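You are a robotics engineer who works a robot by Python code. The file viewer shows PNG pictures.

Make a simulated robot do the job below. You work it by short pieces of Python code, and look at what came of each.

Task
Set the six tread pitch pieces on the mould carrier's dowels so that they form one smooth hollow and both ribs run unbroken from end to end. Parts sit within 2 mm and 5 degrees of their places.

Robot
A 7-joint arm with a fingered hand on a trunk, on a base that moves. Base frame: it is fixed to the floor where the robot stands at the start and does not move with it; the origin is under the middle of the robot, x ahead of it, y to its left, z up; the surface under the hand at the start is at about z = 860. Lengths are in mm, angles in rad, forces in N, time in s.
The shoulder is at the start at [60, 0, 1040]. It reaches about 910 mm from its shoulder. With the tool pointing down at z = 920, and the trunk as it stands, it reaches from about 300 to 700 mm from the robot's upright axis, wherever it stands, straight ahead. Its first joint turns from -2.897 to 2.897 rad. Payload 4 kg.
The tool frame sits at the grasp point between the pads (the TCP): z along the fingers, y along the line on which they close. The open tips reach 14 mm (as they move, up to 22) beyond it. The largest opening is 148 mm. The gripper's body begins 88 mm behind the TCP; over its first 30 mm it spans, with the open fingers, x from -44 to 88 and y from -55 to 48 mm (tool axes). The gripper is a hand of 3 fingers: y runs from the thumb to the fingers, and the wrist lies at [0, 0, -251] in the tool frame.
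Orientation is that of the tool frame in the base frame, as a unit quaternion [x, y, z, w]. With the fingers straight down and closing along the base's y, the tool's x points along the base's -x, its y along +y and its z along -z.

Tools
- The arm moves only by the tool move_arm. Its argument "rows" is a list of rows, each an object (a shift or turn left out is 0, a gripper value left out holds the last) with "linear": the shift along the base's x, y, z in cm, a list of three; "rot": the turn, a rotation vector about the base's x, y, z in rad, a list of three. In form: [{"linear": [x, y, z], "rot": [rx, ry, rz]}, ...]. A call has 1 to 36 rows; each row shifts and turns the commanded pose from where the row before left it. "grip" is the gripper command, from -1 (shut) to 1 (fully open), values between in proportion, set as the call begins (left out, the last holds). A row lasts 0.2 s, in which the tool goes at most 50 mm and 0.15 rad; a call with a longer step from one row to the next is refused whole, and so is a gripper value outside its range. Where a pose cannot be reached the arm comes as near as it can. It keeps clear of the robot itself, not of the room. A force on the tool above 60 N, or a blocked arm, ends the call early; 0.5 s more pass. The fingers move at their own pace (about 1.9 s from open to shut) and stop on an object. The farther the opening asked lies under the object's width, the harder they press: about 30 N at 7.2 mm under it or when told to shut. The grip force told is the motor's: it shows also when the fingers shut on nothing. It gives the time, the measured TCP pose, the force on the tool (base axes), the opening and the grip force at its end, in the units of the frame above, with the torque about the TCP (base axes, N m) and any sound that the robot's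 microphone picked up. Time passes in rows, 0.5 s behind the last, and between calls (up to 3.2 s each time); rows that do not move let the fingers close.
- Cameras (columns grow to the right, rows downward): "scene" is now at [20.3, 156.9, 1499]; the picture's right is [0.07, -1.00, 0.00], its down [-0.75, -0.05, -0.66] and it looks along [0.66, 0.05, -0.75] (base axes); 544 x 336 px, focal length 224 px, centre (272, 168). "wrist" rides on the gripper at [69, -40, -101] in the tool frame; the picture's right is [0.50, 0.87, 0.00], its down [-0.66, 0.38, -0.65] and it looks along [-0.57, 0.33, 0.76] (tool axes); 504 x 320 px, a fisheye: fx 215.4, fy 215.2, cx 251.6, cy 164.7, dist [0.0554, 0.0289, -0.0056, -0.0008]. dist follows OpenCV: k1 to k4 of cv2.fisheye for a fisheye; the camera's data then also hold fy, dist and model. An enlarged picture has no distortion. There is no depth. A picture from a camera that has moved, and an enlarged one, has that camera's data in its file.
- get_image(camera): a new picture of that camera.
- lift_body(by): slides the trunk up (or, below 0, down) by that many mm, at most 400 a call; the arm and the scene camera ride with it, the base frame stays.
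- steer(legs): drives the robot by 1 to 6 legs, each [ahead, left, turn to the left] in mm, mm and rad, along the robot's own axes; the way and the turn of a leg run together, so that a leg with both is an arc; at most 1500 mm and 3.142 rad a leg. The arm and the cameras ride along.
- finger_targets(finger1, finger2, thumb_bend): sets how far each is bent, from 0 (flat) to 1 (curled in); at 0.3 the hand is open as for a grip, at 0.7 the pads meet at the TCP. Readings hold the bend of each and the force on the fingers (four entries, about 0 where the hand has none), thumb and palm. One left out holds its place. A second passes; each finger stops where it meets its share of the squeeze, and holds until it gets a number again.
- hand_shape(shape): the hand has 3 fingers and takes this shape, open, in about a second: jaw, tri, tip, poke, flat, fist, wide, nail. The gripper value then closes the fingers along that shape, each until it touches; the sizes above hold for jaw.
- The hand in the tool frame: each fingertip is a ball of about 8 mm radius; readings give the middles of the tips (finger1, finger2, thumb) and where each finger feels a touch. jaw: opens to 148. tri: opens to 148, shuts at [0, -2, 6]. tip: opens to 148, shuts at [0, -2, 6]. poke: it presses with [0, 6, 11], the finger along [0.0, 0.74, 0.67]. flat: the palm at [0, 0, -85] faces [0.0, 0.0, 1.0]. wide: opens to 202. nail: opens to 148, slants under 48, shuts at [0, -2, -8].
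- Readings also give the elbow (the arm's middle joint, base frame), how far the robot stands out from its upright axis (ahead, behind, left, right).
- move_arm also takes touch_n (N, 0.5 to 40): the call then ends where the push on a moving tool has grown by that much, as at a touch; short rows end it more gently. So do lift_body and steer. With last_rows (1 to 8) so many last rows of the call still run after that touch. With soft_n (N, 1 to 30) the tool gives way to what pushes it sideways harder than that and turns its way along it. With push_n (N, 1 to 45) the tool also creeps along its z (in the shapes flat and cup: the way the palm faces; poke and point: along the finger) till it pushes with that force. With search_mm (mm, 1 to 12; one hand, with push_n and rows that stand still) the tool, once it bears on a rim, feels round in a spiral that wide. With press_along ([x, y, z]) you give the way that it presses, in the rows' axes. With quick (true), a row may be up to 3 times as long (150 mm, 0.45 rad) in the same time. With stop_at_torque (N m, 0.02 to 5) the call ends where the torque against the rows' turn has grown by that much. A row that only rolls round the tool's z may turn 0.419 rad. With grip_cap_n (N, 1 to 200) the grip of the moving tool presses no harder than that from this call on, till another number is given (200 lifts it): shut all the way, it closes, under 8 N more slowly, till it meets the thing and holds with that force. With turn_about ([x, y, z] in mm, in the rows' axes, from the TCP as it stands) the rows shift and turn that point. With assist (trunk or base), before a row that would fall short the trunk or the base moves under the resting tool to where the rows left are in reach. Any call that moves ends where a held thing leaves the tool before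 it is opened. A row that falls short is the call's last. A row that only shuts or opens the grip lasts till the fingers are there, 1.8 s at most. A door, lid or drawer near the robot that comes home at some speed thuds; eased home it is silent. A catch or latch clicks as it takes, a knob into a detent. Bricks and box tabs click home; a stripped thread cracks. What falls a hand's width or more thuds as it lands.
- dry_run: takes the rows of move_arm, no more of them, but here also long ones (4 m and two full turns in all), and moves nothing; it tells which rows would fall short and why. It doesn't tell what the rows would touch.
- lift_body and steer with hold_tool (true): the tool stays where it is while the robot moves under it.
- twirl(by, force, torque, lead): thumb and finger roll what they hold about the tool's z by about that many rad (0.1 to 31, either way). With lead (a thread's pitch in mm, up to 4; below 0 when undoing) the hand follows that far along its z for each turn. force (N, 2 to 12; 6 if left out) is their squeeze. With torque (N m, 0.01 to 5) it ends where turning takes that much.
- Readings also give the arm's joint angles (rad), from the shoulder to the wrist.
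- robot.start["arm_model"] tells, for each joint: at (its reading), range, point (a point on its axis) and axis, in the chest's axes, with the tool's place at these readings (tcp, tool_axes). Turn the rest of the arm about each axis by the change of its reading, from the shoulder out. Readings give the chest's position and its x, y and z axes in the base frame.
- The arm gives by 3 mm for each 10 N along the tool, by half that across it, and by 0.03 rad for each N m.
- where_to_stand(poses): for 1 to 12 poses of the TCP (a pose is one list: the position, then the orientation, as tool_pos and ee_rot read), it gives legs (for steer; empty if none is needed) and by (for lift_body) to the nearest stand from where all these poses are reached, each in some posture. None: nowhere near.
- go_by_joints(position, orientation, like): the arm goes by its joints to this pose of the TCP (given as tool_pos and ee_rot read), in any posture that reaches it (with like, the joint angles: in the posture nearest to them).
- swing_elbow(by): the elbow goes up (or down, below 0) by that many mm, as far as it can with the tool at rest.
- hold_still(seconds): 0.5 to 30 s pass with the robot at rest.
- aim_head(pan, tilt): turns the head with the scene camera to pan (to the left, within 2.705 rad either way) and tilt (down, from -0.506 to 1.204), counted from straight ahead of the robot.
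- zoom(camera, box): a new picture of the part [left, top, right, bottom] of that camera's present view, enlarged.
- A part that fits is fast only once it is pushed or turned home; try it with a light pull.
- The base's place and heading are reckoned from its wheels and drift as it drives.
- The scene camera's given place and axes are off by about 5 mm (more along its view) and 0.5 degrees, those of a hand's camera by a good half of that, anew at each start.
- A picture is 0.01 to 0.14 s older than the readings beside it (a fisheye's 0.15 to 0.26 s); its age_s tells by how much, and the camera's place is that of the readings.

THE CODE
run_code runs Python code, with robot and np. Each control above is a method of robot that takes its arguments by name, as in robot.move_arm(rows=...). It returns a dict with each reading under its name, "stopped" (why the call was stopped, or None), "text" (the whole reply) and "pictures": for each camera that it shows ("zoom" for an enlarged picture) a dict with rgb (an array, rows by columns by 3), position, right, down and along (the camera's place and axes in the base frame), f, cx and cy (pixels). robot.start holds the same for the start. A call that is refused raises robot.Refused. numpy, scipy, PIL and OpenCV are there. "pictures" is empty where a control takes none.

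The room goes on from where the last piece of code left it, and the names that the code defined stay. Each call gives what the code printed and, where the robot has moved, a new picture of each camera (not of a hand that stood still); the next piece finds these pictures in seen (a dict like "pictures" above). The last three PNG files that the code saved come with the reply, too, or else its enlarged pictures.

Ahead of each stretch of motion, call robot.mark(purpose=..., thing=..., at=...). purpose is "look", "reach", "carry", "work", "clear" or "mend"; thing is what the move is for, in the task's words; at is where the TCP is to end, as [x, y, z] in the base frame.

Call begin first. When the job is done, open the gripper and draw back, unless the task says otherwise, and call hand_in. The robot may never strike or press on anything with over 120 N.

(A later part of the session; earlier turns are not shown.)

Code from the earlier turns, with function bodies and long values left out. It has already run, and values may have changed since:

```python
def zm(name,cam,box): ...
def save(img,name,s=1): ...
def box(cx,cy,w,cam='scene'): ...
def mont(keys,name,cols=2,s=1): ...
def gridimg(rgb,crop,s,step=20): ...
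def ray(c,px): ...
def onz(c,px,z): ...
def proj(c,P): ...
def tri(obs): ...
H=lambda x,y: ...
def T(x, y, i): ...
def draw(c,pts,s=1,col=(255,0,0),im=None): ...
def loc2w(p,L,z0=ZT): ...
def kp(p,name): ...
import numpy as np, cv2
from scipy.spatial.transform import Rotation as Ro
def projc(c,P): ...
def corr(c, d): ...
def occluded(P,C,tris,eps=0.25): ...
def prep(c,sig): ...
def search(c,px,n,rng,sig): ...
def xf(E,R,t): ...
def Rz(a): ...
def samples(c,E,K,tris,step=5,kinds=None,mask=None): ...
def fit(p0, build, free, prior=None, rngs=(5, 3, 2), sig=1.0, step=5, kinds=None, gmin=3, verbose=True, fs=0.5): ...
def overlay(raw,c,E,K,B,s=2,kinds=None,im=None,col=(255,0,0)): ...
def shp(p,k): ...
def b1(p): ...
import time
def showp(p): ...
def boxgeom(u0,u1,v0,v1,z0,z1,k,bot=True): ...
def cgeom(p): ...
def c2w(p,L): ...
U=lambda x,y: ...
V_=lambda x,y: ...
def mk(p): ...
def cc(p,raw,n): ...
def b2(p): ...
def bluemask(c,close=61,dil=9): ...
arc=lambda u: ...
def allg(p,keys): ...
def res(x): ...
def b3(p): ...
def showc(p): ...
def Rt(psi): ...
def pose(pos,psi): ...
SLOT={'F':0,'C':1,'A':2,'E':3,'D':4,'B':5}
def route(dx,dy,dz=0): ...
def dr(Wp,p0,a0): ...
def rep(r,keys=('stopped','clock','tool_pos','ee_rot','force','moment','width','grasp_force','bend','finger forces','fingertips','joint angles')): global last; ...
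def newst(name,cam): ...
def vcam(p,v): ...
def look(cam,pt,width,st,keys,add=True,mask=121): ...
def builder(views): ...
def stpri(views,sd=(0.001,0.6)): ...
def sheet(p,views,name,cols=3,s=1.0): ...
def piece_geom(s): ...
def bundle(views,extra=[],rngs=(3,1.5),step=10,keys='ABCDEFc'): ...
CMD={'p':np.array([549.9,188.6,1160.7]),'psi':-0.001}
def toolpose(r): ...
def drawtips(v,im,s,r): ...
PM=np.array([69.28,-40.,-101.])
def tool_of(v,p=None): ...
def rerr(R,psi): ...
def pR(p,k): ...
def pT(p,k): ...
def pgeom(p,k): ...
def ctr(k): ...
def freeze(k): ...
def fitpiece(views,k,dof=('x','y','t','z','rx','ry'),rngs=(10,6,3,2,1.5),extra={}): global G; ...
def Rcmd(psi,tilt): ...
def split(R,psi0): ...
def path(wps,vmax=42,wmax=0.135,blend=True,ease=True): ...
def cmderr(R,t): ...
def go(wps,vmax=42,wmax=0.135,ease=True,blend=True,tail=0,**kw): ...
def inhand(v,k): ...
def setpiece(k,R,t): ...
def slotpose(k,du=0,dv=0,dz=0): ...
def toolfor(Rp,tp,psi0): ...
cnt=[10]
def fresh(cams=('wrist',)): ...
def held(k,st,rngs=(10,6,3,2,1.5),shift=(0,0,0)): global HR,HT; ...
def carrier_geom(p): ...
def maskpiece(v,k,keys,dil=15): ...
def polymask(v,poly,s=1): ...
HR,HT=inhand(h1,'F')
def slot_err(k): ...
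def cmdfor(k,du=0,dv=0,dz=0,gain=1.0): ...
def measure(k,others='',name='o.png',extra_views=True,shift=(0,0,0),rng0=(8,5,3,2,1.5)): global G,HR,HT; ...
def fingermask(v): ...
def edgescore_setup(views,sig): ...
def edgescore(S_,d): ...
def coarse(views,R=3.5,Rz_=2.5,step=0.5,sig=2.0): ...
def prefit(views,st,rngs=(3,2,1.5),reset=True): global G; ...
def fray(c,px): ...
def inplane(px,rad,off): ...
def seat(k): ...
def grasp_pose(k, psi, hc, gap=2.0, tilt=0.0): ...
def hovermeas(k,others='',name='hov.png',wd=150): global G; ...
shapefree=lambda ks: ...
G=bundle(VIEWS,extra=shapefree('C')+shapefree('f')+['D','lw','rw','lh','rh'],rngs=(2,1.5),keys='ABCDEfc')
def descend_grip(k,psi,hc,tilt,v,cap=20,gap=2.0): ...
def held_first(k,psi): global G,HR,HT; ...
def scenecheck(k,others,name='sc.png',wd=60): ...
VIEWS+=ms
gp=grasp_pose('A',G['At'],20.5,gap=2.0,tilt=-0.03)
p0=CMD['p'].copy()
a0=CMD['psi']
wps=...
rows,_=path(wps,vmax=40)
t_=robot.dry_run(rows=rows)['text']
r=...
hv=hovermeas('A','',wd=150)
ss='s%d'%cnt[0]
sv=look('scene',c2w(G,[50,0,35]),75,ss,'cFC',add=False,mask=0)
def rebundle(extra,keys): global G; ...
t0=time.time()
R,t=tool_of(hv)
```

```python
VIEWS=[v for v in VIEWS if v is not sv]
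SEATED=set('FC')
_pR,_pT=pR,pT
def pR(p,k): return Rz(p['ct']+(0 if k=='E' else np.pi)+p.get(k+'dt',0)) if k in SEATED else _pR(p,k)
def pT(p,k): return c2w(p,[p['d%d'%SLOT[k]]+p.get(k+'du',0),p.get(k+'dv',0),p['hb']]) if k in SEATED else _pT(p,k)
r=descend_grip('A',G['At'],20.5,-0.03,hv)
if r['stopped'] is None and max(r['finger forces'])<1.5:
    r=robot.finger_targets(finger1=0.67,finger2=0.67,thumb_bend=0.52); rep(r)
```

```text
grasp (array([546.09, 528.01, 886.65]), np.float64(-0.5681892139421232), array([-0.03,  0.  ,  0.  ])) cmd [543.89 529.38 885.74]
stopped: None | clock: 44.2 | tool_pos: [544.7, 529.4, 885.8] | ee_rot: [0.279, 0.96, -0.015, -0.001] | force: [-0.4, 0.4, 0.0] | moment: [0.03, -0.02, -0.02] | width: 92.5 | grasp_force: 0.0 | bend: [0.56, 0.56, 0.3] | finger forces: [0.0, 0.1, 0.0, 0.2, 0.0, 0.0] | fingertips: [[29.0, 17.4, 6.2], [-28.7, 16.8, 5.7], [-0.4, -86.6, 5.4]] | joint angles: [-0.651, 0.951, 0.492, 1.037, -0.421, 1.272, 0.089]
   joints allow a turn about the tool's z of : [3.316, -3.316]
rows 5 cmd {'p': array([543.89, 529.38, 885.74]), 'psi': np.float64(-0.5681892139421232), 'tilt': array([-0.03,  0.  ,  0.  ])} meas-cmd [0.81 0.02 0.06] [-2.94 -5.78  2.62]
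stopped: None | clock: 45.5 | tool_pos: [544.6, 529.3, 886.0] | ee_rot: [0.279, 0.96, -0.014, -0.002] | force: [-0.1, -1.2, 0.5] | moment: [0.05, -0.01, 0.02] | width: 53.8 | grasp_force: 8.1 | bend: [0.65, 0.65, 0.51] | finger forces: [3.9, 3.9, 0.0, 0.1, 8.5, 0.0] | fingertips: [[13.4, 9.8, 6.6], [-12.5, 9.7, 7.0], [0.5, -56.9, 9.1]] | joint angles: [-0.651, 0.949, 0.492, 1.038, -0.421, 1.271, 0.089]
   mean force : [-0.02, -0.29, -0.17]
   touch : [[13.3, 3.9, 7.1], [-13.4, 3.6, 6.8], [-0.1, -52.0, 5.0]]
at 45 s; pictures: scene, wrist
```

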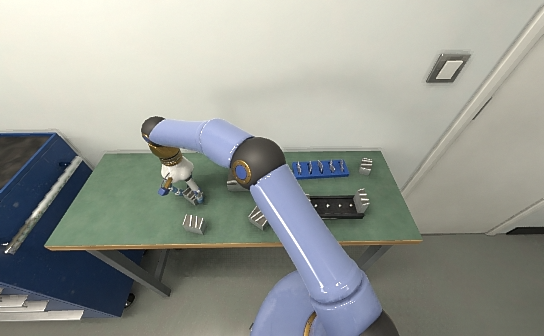

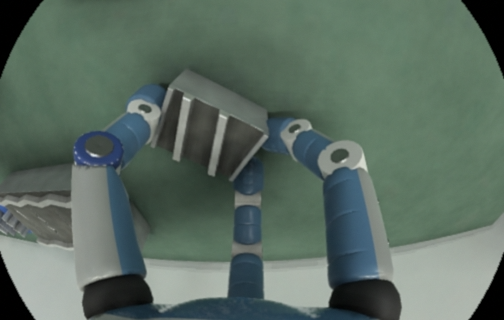

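```python
v=held_first('A',CMD['psi'])
hov=toolfor(*slotpose('A',du=-4,dz=18),-1.49); print(hov)
```

```text
med res [(343, 0.16)]
A [531.23 507.22 859.77] yaw -0.5653 tilt mrad [-1.75 12.9 ] sd [0.08 0.08 1.37 0.1  2.88 2.25]
0.02 [-2. -1.  0.] 451.72224547796014
med res [(343, 0.16)]
A [531.23 507.22 859.78] yaw -0.5653 tilt mrad [-2.   13.04] sd [0.08 0.08 1.37 0.1  2.88 2.25]
0.07 [-2. -1. -2.] 451.9020130359227
med res [(344, 0.16)]
A [531.22 507.21 859.78] yaw -0.5654 tilt mrad [-2.31 13.22] sd [0.08 0.08 1.36 0.1  2.88 2.25]
0.12 [-2. -1. -2.] 451.8485750292997
in hand [  0.2  -25.31  26.42] yaw -0.002 up [ 12.47 -20.69 999.71] | tool [545.26 529.19 885.44] tool-cmd [ 1.37 -0.2  -0.3 ] [-0.79 -2.47  5.13]
(array([541.31, 101.51, 920.06]), np.float64(-1.4855786718195694), array([-0.02, -0.01,  0.  ]))
at 45 s; pictures: held.png
```

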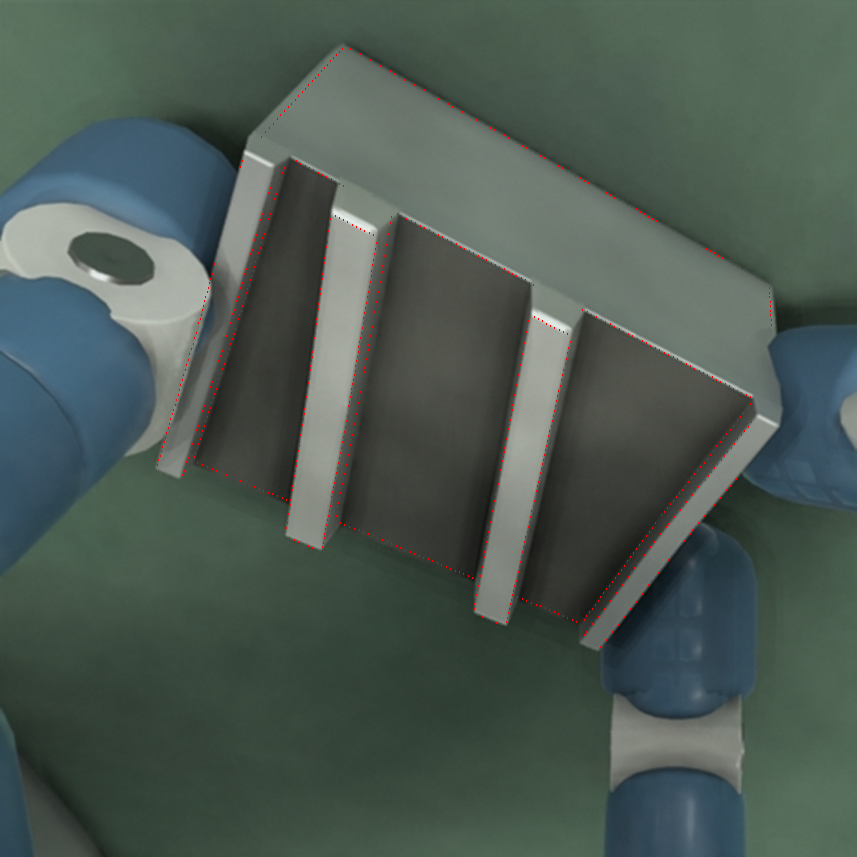

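```python
def carry(k,du=-4.,dz=18,dtilt=0.03,dy=1.2,ztr=985,mid=None,name='',vmax=38):
    global HR,HT
    HR=Ro.from_rotvec([dtilt,0,0]).as_matrix()@HR; HT=HT+[0,dy-dtilt*20,0]
    hov=toolfor(*slotpose(k,du=du,dz=dz),-1.49); print('hover',hov)
    robot.mark(purpose='carry',thing=name,at=[float(x) for x in toolfor(*slotpose(k),-1.49)[0]])
    p0=CMD['p'].copy(); a0=CMD['psi']; a1=hov[1]; dirn=hov[0][:2]-p0[:2]; L=np.linalg.norm(dirn); dirn/=L
    wps=[(p0+[0,0,10],a0),(p0+[0,0,45],a0)]+(mid(p0,a0,hov) if mid else [(np.r_[p0[:2]+dirn*L*0.3,ztr],a0+(a1-a0)*0.3),(np.r_[hov[0][:2],ztr],a1,hov[2])])+[(hov[0]+[0,0,22],a1,hov[2]),hov]
    rows,_=path(wps,vmax=vmax); 
    t_=robot.dry_run(rows=rows)['text']; print(len(rows),t_)
    if t_.startswith('every row'):
        # gentle lift-off: first row split in two
        return go(wps,vmax=vmax,tail=1)
r=carry('A',name='third tread pitch piece to the third dowel',vmax=34)
```

```text
hover (array([539.93, 101.41, 920.81]), np.float64(-1.4853916415878183), array([ 0.01, -0.01,  0.  ]))
17 every row is in reach
fingertips at the last pose, as now bent (base frame): [[548.0, 115.0, 914.0], [551.0, 89.0, 914.0], [483.0, 96.0, 911.0]]
stopped: None | clock: 49.3 | tool_pos: [539.4, 103.3, 922.3] | ee_rot: [0.676, 0.737, -0.001, 0.007] | force: [0.4, 0.0, -1.3] | moment: [0.0, -0.02, -0.01] | width: 50.5 | grasp_force: 18.0 | bend: [0.66, 0.66, 0.5] | finger forces: [9.7, 8.7, 0.0, 0.0, 18.5, 0.0] | fingertips: [[10.9, 8.6, 7.6], [-12.6, 9.2, 6.9], [-0.4, -56.2, 8.1]] | joint angles: [0.093, 0.22, 0.209, 2.086, -0.077, 0.833, 0.075]
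   touch : [[10.7, 4.0, 6.9], [-12.4, 3.5, 6.6], [-0.2, -51.7, 5.3]]
   joints allow a turn about the tool's z of : [3.142, -4.014]
rows 18 cmd {'p': array([539.93, 101.41, 920.81]), 'psi': np.float64(-1.4853916415878183), 'tilt': array([ 0.01, -0.01,  0.  ])} meas-cmd [-0.53  1.89  1.49] [0.68 1.38 0.88]
at 49 s; pictures: scene, wrist
```

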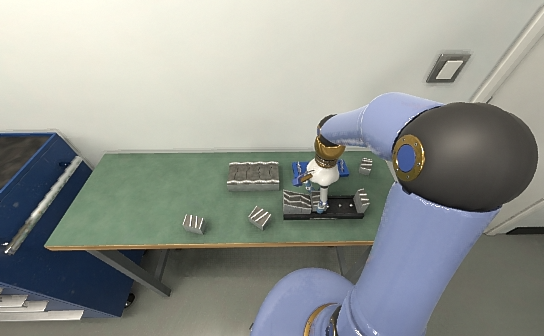

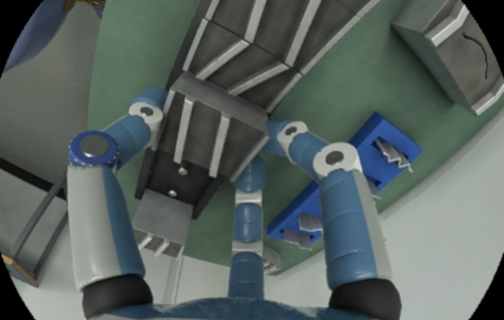

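```python
e,ms=measure('A','FC')
```

```text
med res [(310, 0.25)]
A [516.43  99.93 895.3 ] yaw -1.4879 tilt mrad [10.74  6.89] sd [0.11 0.08 1.51 0.14 2.2  3.48]
in hand [  0.53 -25.23  25.71] yaw -0.006 up [ 22.38  14.7  999.64] | tool [541.35 101.9  921.23] tool-cmd [1.43 0.5  0.41] [1.34 0.63 3.24]
med res [(510, 0.65), (353, 0.38)]
w24 coarse [ 0.5  0.  -1.5] [ 2.68  2.81  3.21 -1.06  1.45 -1.25]
med res [(305, 0.29), (206, 0.24)]
A [515.94  99.65 896.77] yaw -1.4883 tilt mrad [17.07  4.17] sd [0.09 0.07 1.28 0.11 1.76 2.82]
in hand [  0.49 -25.2   25.86] yaw -0.006 up [ 24.01  13.76 999.62] | tool [540.79 101.52 922.91] tool-cmd [0.86 0.12 2.1 ] [ 5.96 -1.29  2.72]
A offset u,v,z [-3.58 -0.41 20.61] rot u,v,z mrad [  2.74 -17.36  -0.61]
at 49 s; pictures: o.png
```

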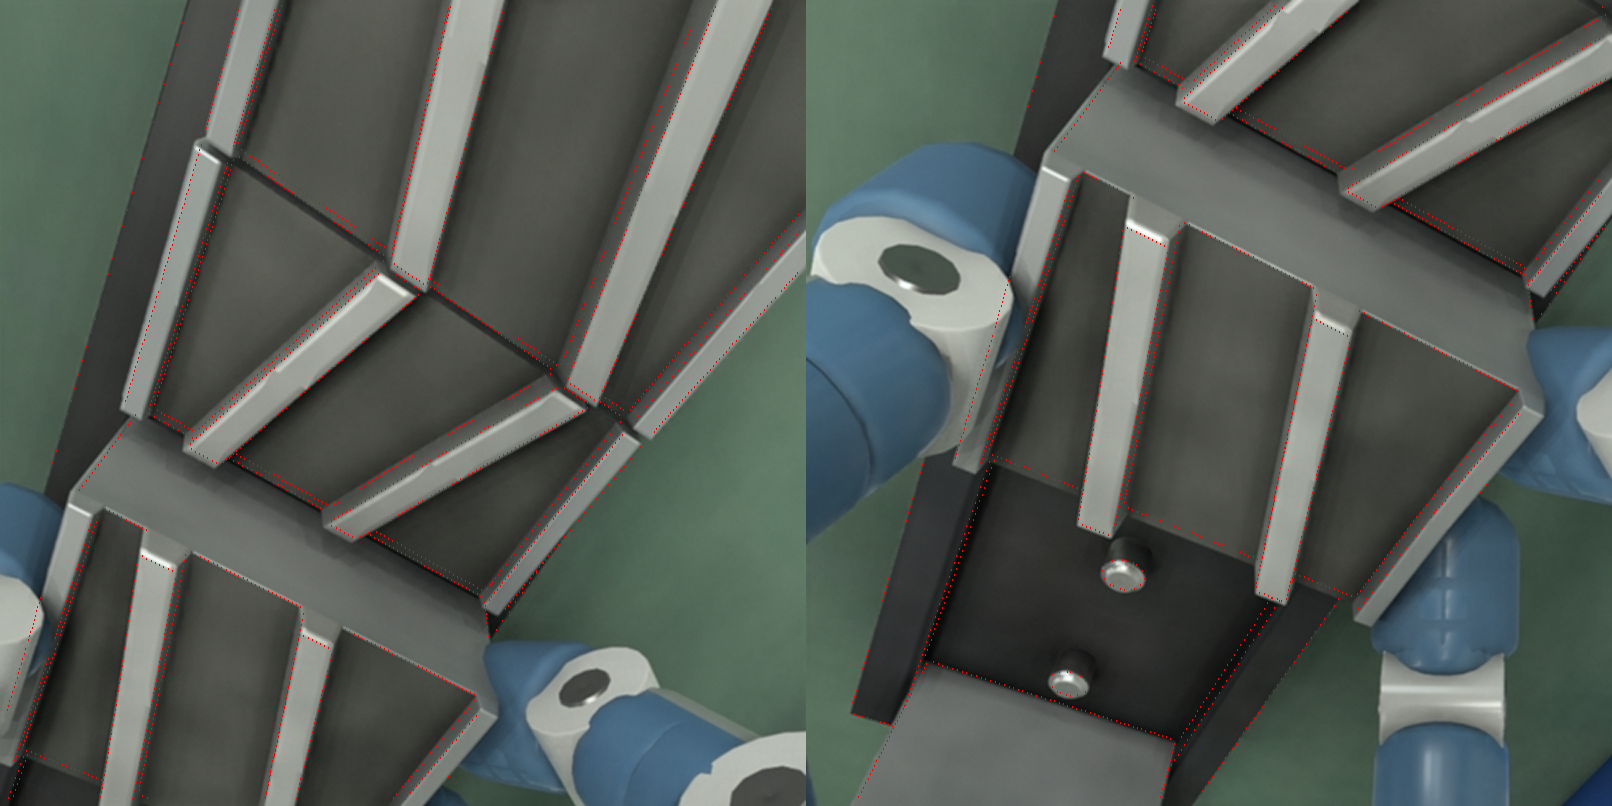

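```python
def prefit(views,st,rngs=(3,2,1.5),reset=True):
    global G
    if reset:
        for i in range(6): G['%s_%d'%(st,i)]=0.
    d=coarse(views); raw=views[0]['raw']; M=np.array([raw['right'],raw['down'],raw['along']])
    for i,x in enumerate(M@(-d)): G['%s_%d'%(st,3+i)]+=x
    pri={'%s_%d'%(st,i):(0,0.002 if i<3 else 2) for i in range(6)}
    ks=[k for k in SEATED if any(k in v['keys'] for v in views)]
    for k in ks:
        for n,s in (('du',0.4),('dv',0.5),('dt',0.01)): G.setdefault(k+n,0.); pri[k+n]=(0,s)
    G=fit(G,builder(views),list(pri),prior=pri,rngs=rngs,step=8)
    print(st,'coarse',d,np.array([G['%s_%d'%(st,i)]*(1000 if i<3 else 1) for i in range(6)]),{k:np.array([G[k+'du'],G[k+'dv'],G[k+'dt']*1000]) for k in ks})
e,ms=measure('A','FC',name='o1.png')
w=cmdfor('A',du=-0.6,dz=11,gain=0.6); print(w)
r=go([w],vmax=6,tail=1)
```

```text
med res [(310, 0.24)]
A [516.44  99.94 895.29] yaw -1.4874 tilt mrad [11.01  6.48] sd [0.11 0.08 1.49 0.13 2.23 3.44]
in hand [  0.53 -25.22  25.72] yaw -0.005 up [ 22.62  14.27 999.64] | tool [541.35 101.9  921.23] tool-cmd [1.43 0.5  0.41] [1.34 0.63 3.24]
med res [(530, 0.2), (349, 0.19)]
w25 coarse [ 0.5  0.  -1.5] [ 1.33  0.62  2.46 -0.3   0.76 -1.53] {'F': array([ 0.21, -0.24,  3.66]), 'C': array([ 0.01,  0.31, -0.44])}
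med res [(309, 0.25), (204, 0.24)]
A [515.98 100.36 896.7 ] yaw -1.4889 tilt mrad [14.62  4.7 ] sd [0.09 0.07 1.25 0.11 1.76 2.8 ]
in hand [  0.51 -25.19  25.81] yaw -0.006 up [ 23.84  13.36 999.63] | tool [540.84 102.26 922.77] tool-cmd [0.92 0.85 1.95] [ 3.64 -0.33  1.81]
A offset u,v,z [-2.87 -0.51 20.54] rot u,v,z mrad [  3.48 -14.95  -1.26]
(array([539.16, 103.85, 911.33]), np.float64(-1.484607675829694), array([ 0.01, -0.02,  0.  ]))
stopped: None | clock: 50.0 | tool_pos: [538.5, 103.9, 911.7] | ee_rot: [0.675, 0.738, -0.003, 0.011] | force: [-0.7, 1.0, -2.2] | moment: [0.0, -0.05, -0.03] | width: 50.6 | grasp_force: 18.4 | bend: [0.66, 0.66, 0.5] | finger forces: [9.7, 8.6, 0.0, 0.1, 18.3, 0.0] | fingertips: [[10.9, 8.6, 7.6], [-12.6, 9.2, 6.9], [-0.4, -56.2, 8.1]] | joint angles: [0.079, 0.234, 0.208, 2.101, -0.096, 0.803, 0.101]
   touch : [[11.1, 4.1, 6.9], [-11.8, 4.0, 7.4], [-0.6, -52.3, 5.6]]
   joints allow a turn about the tool's z of : [3.142, -4.014]
rows 3 cmd {'p': array([539.16, 103.85, 911.33]), 'psi': np.float64(-1.484607675829694), 'tilt': array([ 0.01, -0.02,  0.  ])} meas-cmd [-0.66  0.05  0.37] [1.08 1.05 2.92]
at 50 s; pictures: scene, wrist, o1.png
```

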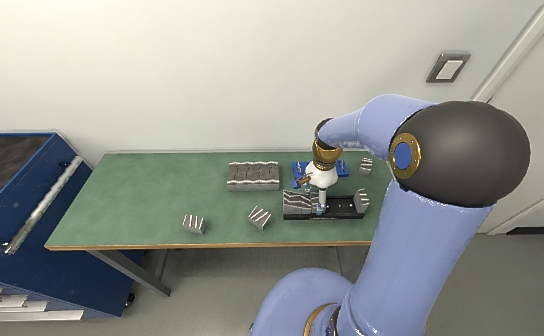

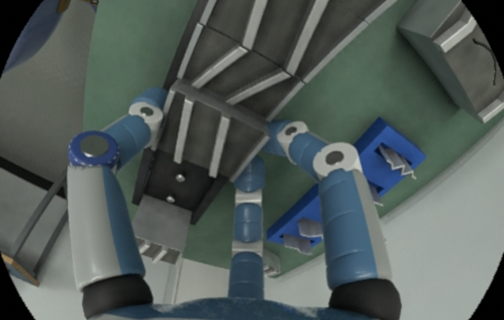

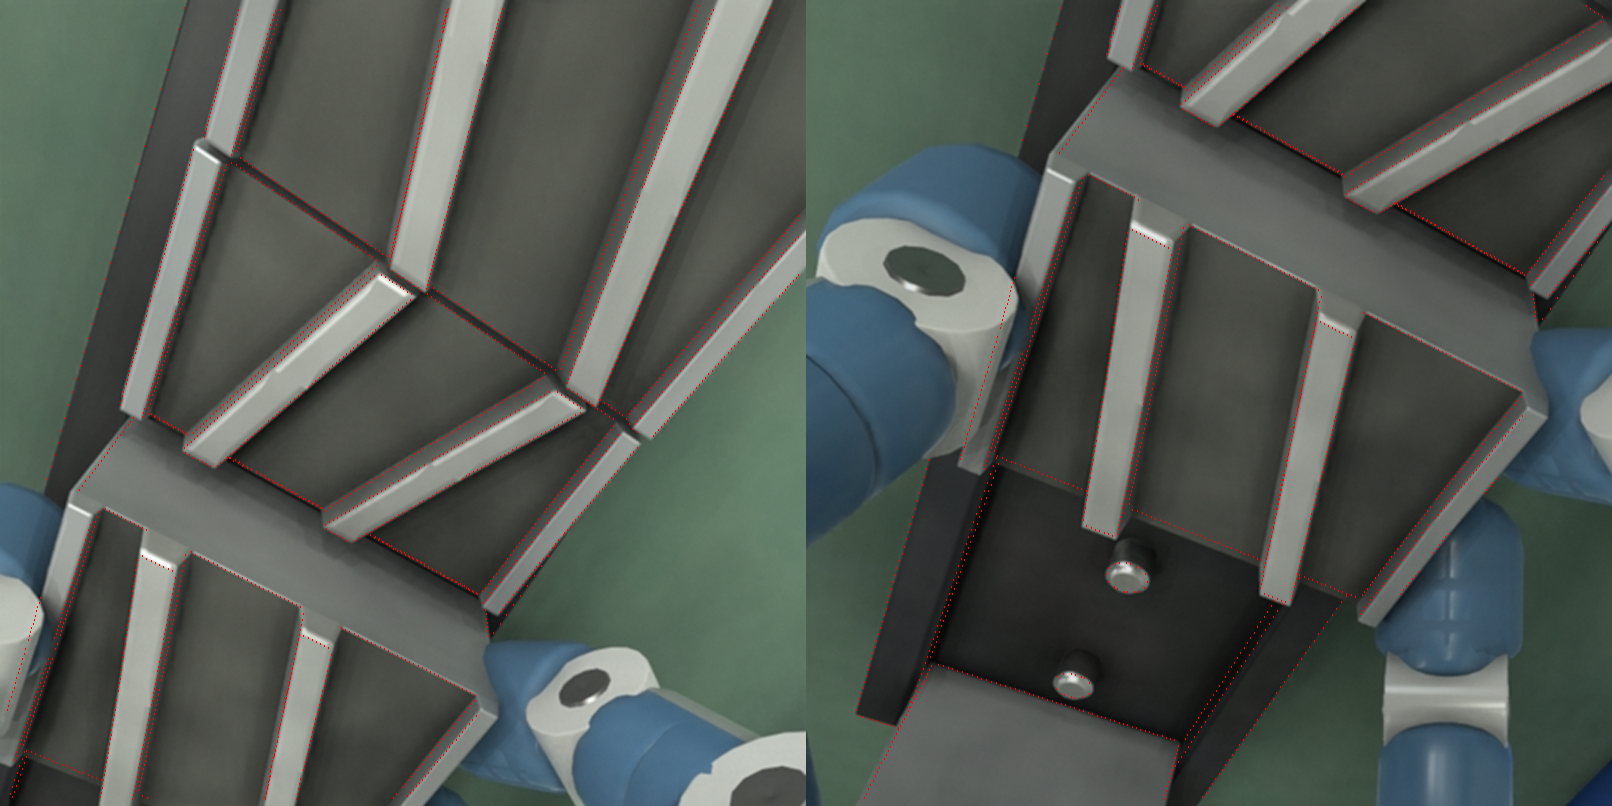

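```python
e,ms=measure('A','FC'); sv=scenecheck('A','FC',wd=70)
```

```text
med res [(305, 0.25)]
A [513.58 100.49 885.2 ] yaw -1.4875 tilt mrad [-28.32   6.03] sd [0.1  0.14 1.56 0.11 2.68 3.21]
in hand [ -0.83 -25.29  25.82] yaw -0.006 up [ -8.5   18.54 999.79] | tool [538.39 104.04 911.25] tool-cmd [-0.77  0.19 -0.08] [2.15 1.56 3.17]
med res [(513, 0.2), (361, 0.22)]
w26 coarse [-2.5  0.5 -2.5] [-0.09  0.36  2.27  1.61  3.29 -1.17] {'F': array([ 0.19, -0.31,  2.46]), 'C': array([ 0.04,  0.26, -0.41])}
med res [(305, 0.25), (187, 0.22)]
A [515.94 100.17 888.22] yaw -1.4887 tilt mrad [-26.57   4.25] sd [0.08 0.11 1.31 0.09 2.29 2.65]
in hand [ -0.81 -25.28  25.83] yaw -0.006 up [ -7.74  18.17 999.8 ] | tool [540.72 103.64 914.33] tool-cmd [ 1.56 -0.21  3.  ] [3.1  0.04 1.74]
A offset u,v,z [-3.06 -0.46 12.06] rot u,v,z mrad [ 6.43 26.13 -1.04]
med res [(608, 0.18)]
s26 coarse [-1.5  0.5  1.5] [-0.22  0.8   0.77 -0.38 -0.66  0.28] {'F': array([ 0.06, -0.18,  3.22]), 'C': array([ 0.23,  0.15, -6.37])}
at 50 s; pictures: o.png, sc.png
```

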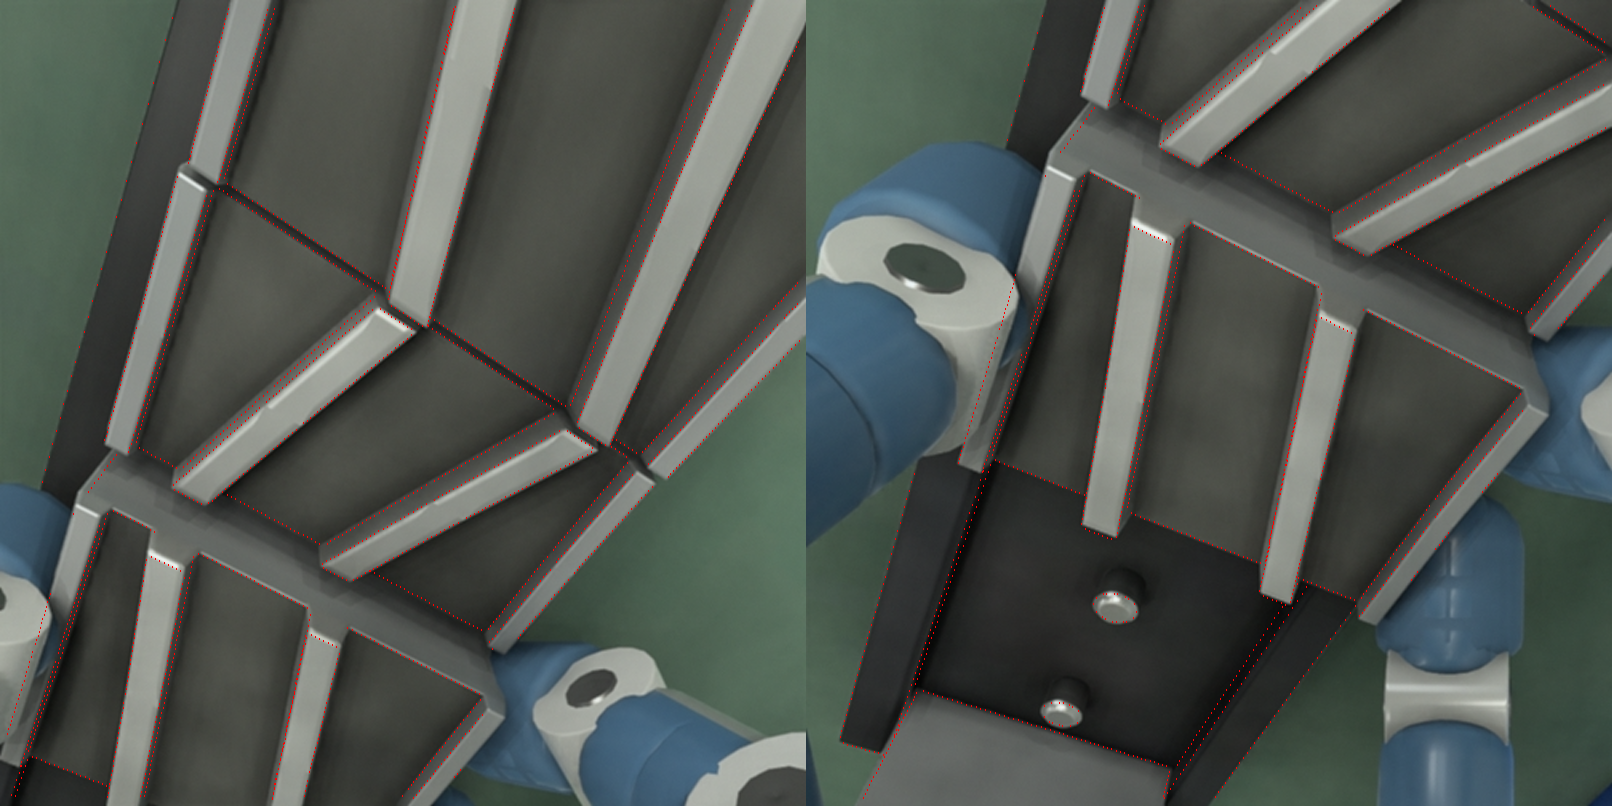

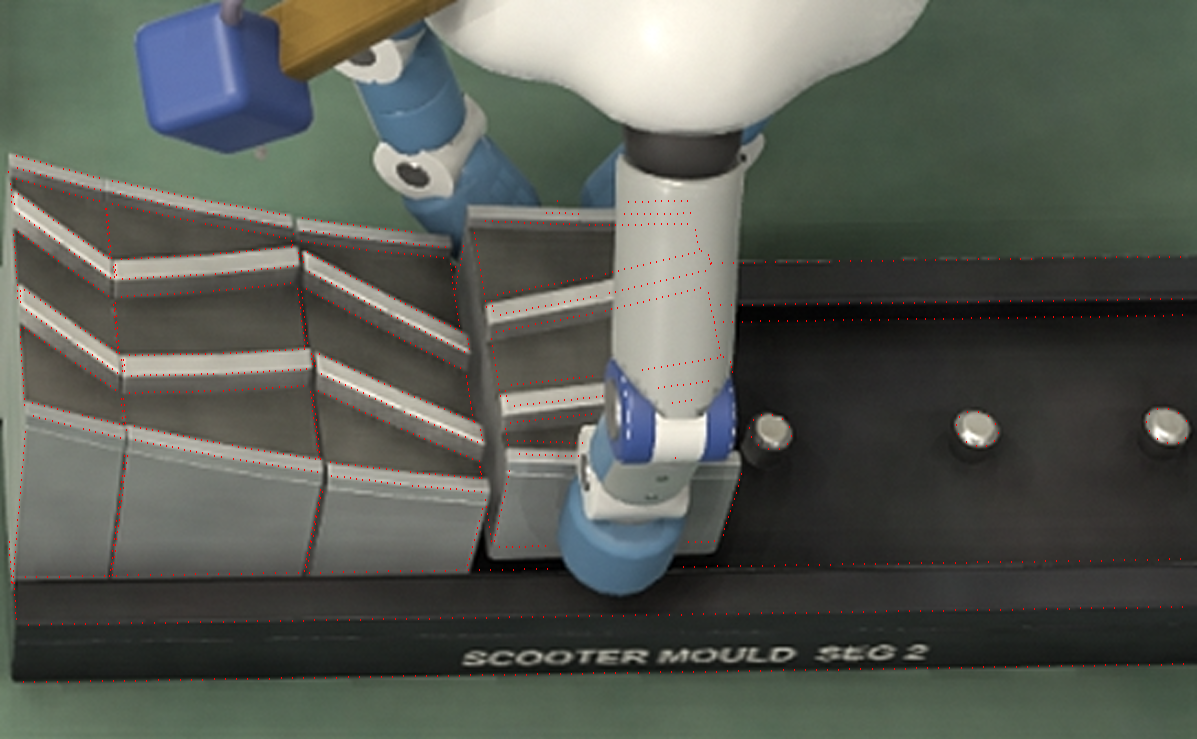

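```python
def handmask(v,R,t):
    c=vcam(G,v); m=np.zeros(v['raw']['rgb'].shape[:2],np.uint8); U_=Ro.random(80,random_state=0).apply([0,0,1.])
    def cap(a,b,r):
        S=np.r_[np.array(a)+r*U_,np.array(b)+r*U_]@R.T+t
        cv2.fillConvexPoly(m,cv2.convexHull(np.clip(projc(c,S),-3000,3000).astype(np.int32)),1)
    for tp in last['fingertips']:
        tp=np.array(tp)
        if tp[1]>-20:
            rad=np.array([np.sign(tp[0])*0.866,0.5,0]); ch=[tp+rad*2,tp+rad*16+[0,0,-15],tp+rad*32+[0,0,-44],rad*36+[0,0,-88]]
        else:
            rad=np.array([0,-1.,0]); ch=[tp+rad*2,tp+rad*5+[0,0,-21],tp+rad*10+[0,0,-54],rad*36+[0,0,-88]]
        for a,b in zip(ch[:-1],ch[1:]):
            cap(a,b,12.5)
    cap([0,0,-125],[0,0,-260],55); cap(PM,PM*[.5,.5,1.2],22)
    return m>0
def jointfit(k,others,hv,name='j.png',wd=60,rngs=(3,2,1.5)):
    global G,HR,HT
    ss='s%d'%cnt[0]; R,t=tool_of(hv)
    v=look('scene',pT(G,k)+[0,0,15],wd,ss,'c'+others+k,add=False,mask=0)
    m=handmask(v,R,t)
    # fingers behind the piece do not hide it: keep only the thumb, palm and camera over the piece
    v['raw']['mask']=m
    mm=maskpiece(v,k,'c'+others); prefit([mm],ss)
    views=[dict(hv,keys='c'+others+k),v]
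    pri={k+n:(G[k+n],5 if n in 'xyz' else 0.05) for n in ('x','y','t','z','rx','ry')}
    for st in (hv['st'],ss): pri.update({'%s_%d'%(st,i):(0,0.002 if i<3 else 2) for i in range(6)})
    G=fit(G,builder(views),list(pri),prior=pri,rngs=rngs,step=6)
    HR,HT=inhand(hv,k); e=slot_err(k); sheet(G,views,name,cols=2,s=1.8); return e
hA=look('wrist',ctr('A')+[0,0,8],150,'w%d'%cnt[0],'A',add=False,mask=41); fingermask(hA)
e=jointfit('A','FC',hA,rngs=(4,3,2,1.5))
a=look('wrist',pT(G,'A')+pR(G,'A')@np.array([-20,-27,15]),60,'w%d'%cnt[0],'cFCA',add=False,mask=0)
b=look('wrist',pT(G,'A')+pR(G,'A')@np.array([-20,27,15]),60,'w%d'%cnt[0],'cFCA',add=False,mask=0)
sheet(G,[a,b],'k.png',cols=2,s=1.6)
```

```text
med res [(566, 0.19)]
s26 coarse [-0.5  0.5  0.5] [-0.18 -0.21  0.78  0.33 -0.6  -1.03] {'F': array([-0.06, -0.11,  4.85]), 'C': array([ 0.27,  0.08, -6.65])}
med res [(796, 0.2), (813, 0.19)]
in hand [ -0.9  -25.26  25.89] yaw -0.006 up [ -9.7   17.93 999.79] | tool [540.81 103.93 914.44] tool-cmd [1.65 0.07 3.11] [2.61 1.95 1.28]
A offset u,v,z [-2.87 -0.54 12.16] rot u,v,z mrad [ 8.13 28.42 -1.77]
at 50 s; pictures: j.png, k.png
```

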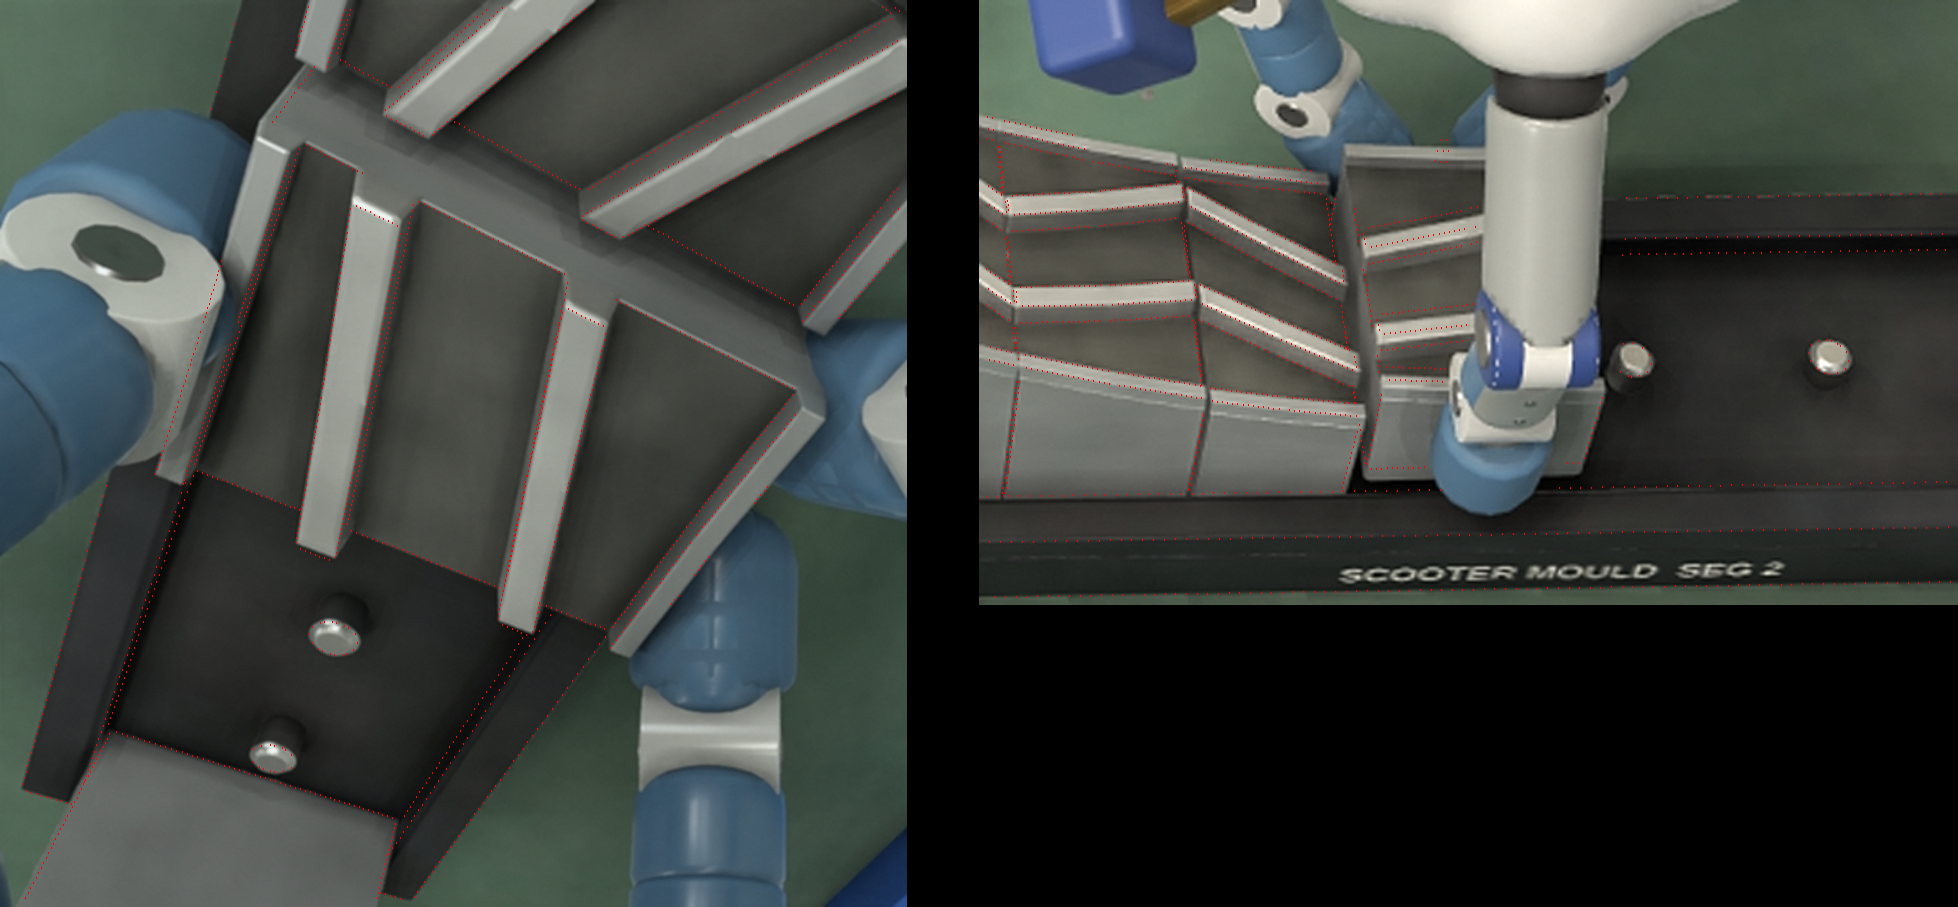

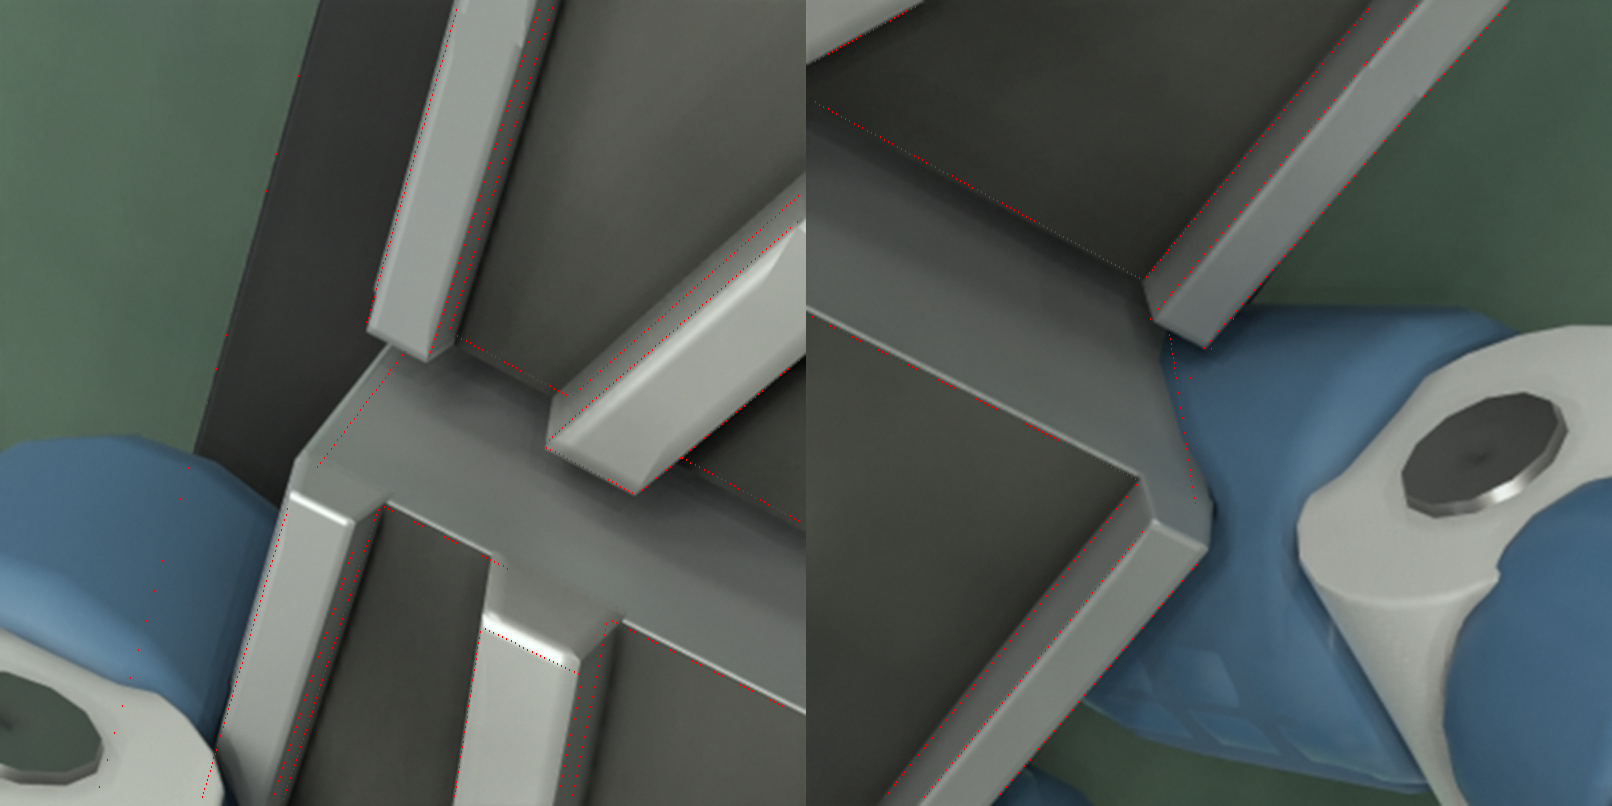

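```python
ss='s%d'%cnt[0]
a=look('scene',pT(G,'A')+pR(G,'A')@np.array([-15,-27,12]),22,ss,'cFCA',add=False,mask=0)
b=look('scene',pT(G,'A')+pR(G,'A')@np.array([-15,20,28]),22,ss,'cFCA',add=False,mask=0)
c=look('scene',pT(G,'A')+pR(G,'A')@np.array([15,-27,12]),22,ss,'cFCA',add=False,mask=0)
sheet(G,[a,b,c],'k.png',cols=2,s=1.6)
print(a['raw']['position'],a['raw']['f'])
```

```text
[ 127.1  227.  1499. ] 3582.4
at 50 s; pictures: k.png
```

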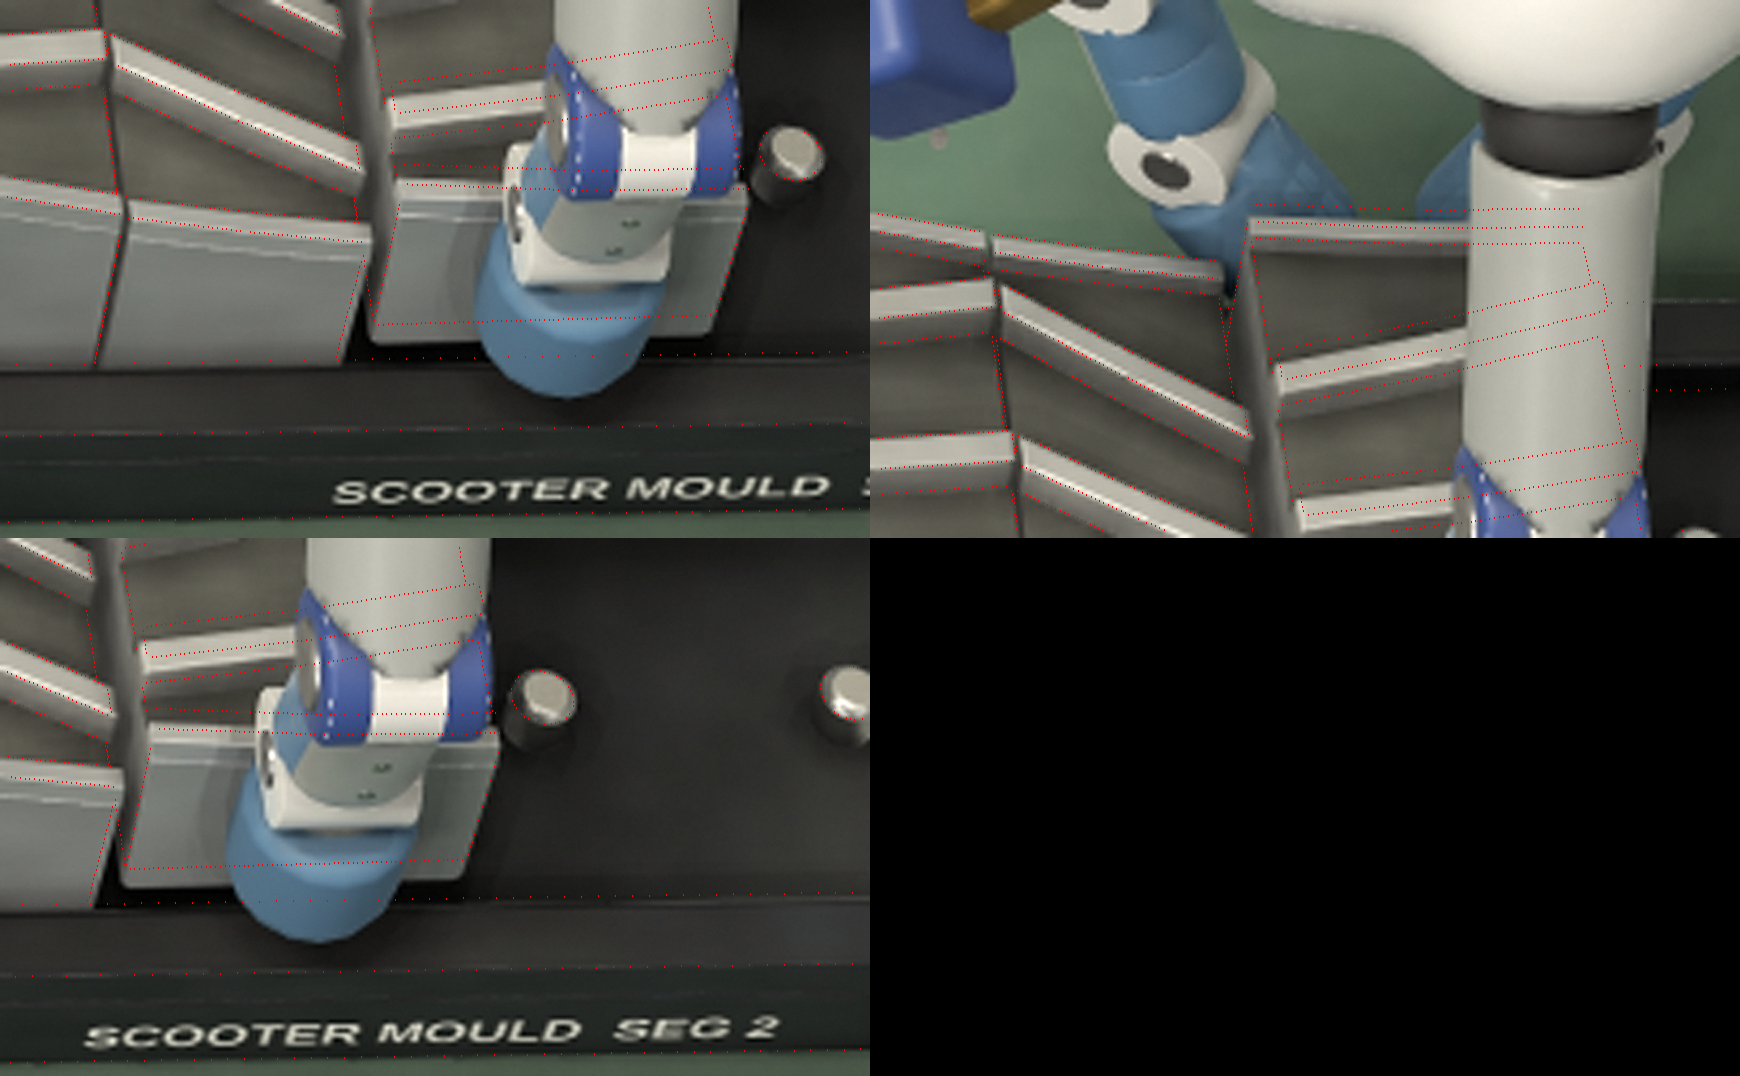

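```python
r=robot.get_image(camera='wrist'); print(r['pictures']['wrist']['age_s'],r['pictures']['wrist']['position'])
r=robot.hold_still(seconds=0.5); rep(r)
def measure2(k,others,name='j.png'):
    e,ms=measure(k,others,name='o0.png')
    h=look('wrist',ctr(k)+[0,0,8],150,'w%d'%cnt[0],k,add=False,mask=41); fingermask(h)
    return jointfit(k,others,h,name=name),ms
_f=fresh
def fresh(cams=('wrist','scene')): return _f(cams)
e,ms=measure2('A','FC')
```

```text
0.168 [ 491.2  171.3 1010.5]
stopped: None | clock: 50.5 | tool_pos: [538.4, 104.0, 911.9] | ee_rot: [0.675, 0.738, -0.003, 0.011] | force: [0.1, 0.6, -0.6] | moment: [-0.02, -0.03, 0.01] | width: 50.6 | grasp_force: 18.7 | bend: [0.66, 0.66, 0.5] | finger forces: [9.8, 8.7, 0.0, 0.0, 18.4, 0.1] | fingertips: [[10.9, 8.6, 7.6], [-12.6, 9.2, 6.9], [-0.4, -56.2, 8.1]] | joint angles: [0.08, 0.234, 0.208, 2.101, -0.096, 0.803, 0.099]
   mean force : [0.15, 0.07, -1.62]
   touch : [[10.6, 3.7, 7.5], [-11.9, 4.1, 6.8], [0.0, -51.4, 6.4]]
med res [(308, 0.25)]
A [513.46 100.51 885.29] yaw -1.4873 tilt mrad [-28.01   4.51] sd [0.1  0.12 1.56 0.11 2.51 3.17]
in hand [ -0.88 -25.25  25.89] yaw -0.006 up [ -8.85  17.27 999.81] | tool [538.22 104.1  911.43] tool-cmd [-0.94  0.25  0.09] [2.69 1.33 3.27]
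med res [(509, 0.2), (358, 0.22)]
w27 coarse [-2.   0.5 -0.5] [ 0.22 -0.1   2.16  1.46  1.27  0.29] {'F': array([ 0.19, -0.29,  2.55]), 'C': array([ 0.04,  0.28, -0.4 ])}
med res [(307, 0.25), (188, 0.21)]
A [515.3  100.54 885.9 ] yaw -1.4888 tilt mrad [-26.3    3.64] sd [0.08 0.1  1.31 0.09 2.11 2.57]
in hand [ -0.85 -25.26  25.88] yaw -0.006 up [ -8.11  17.29 999.82] | tool [540.06 104.03 912.04] tool-cmd [0.9  0.18 0.71] [3.66 0.33 1.6 ]
A offset u,v,z [-2.64  0.15  9.73] rot u,v,z mrad [ 5.8  25.91 -1.14]
med res [(578, 0.17)]
s27 coarse [ 1.  -0.5 -2.5] [-0.76  0.43  1.38 -0.45 -1.29 -0.46] {'F': array([ 0.32, -0.32,  3.15]), 'C': array([-0.05,  0.21, -1.44])}
med res [(850, 0.24), (890, 0.17)]
in hand [ -0.86 -25.23  25.88] yaw -0.005 up [ -8.82  16.59 999.82] | tool [540.11 104.11 912.09] tool-cmd [0.95 0.26 0.76] [3.75 1.87 1.41]
A offset u,v,z [-2.57  0.1   9.82] rot u,v,z mrad [ 6.62 26.41 -1.29]
at 51 s; pictures: scene, wrist, o0.png, j.png
```

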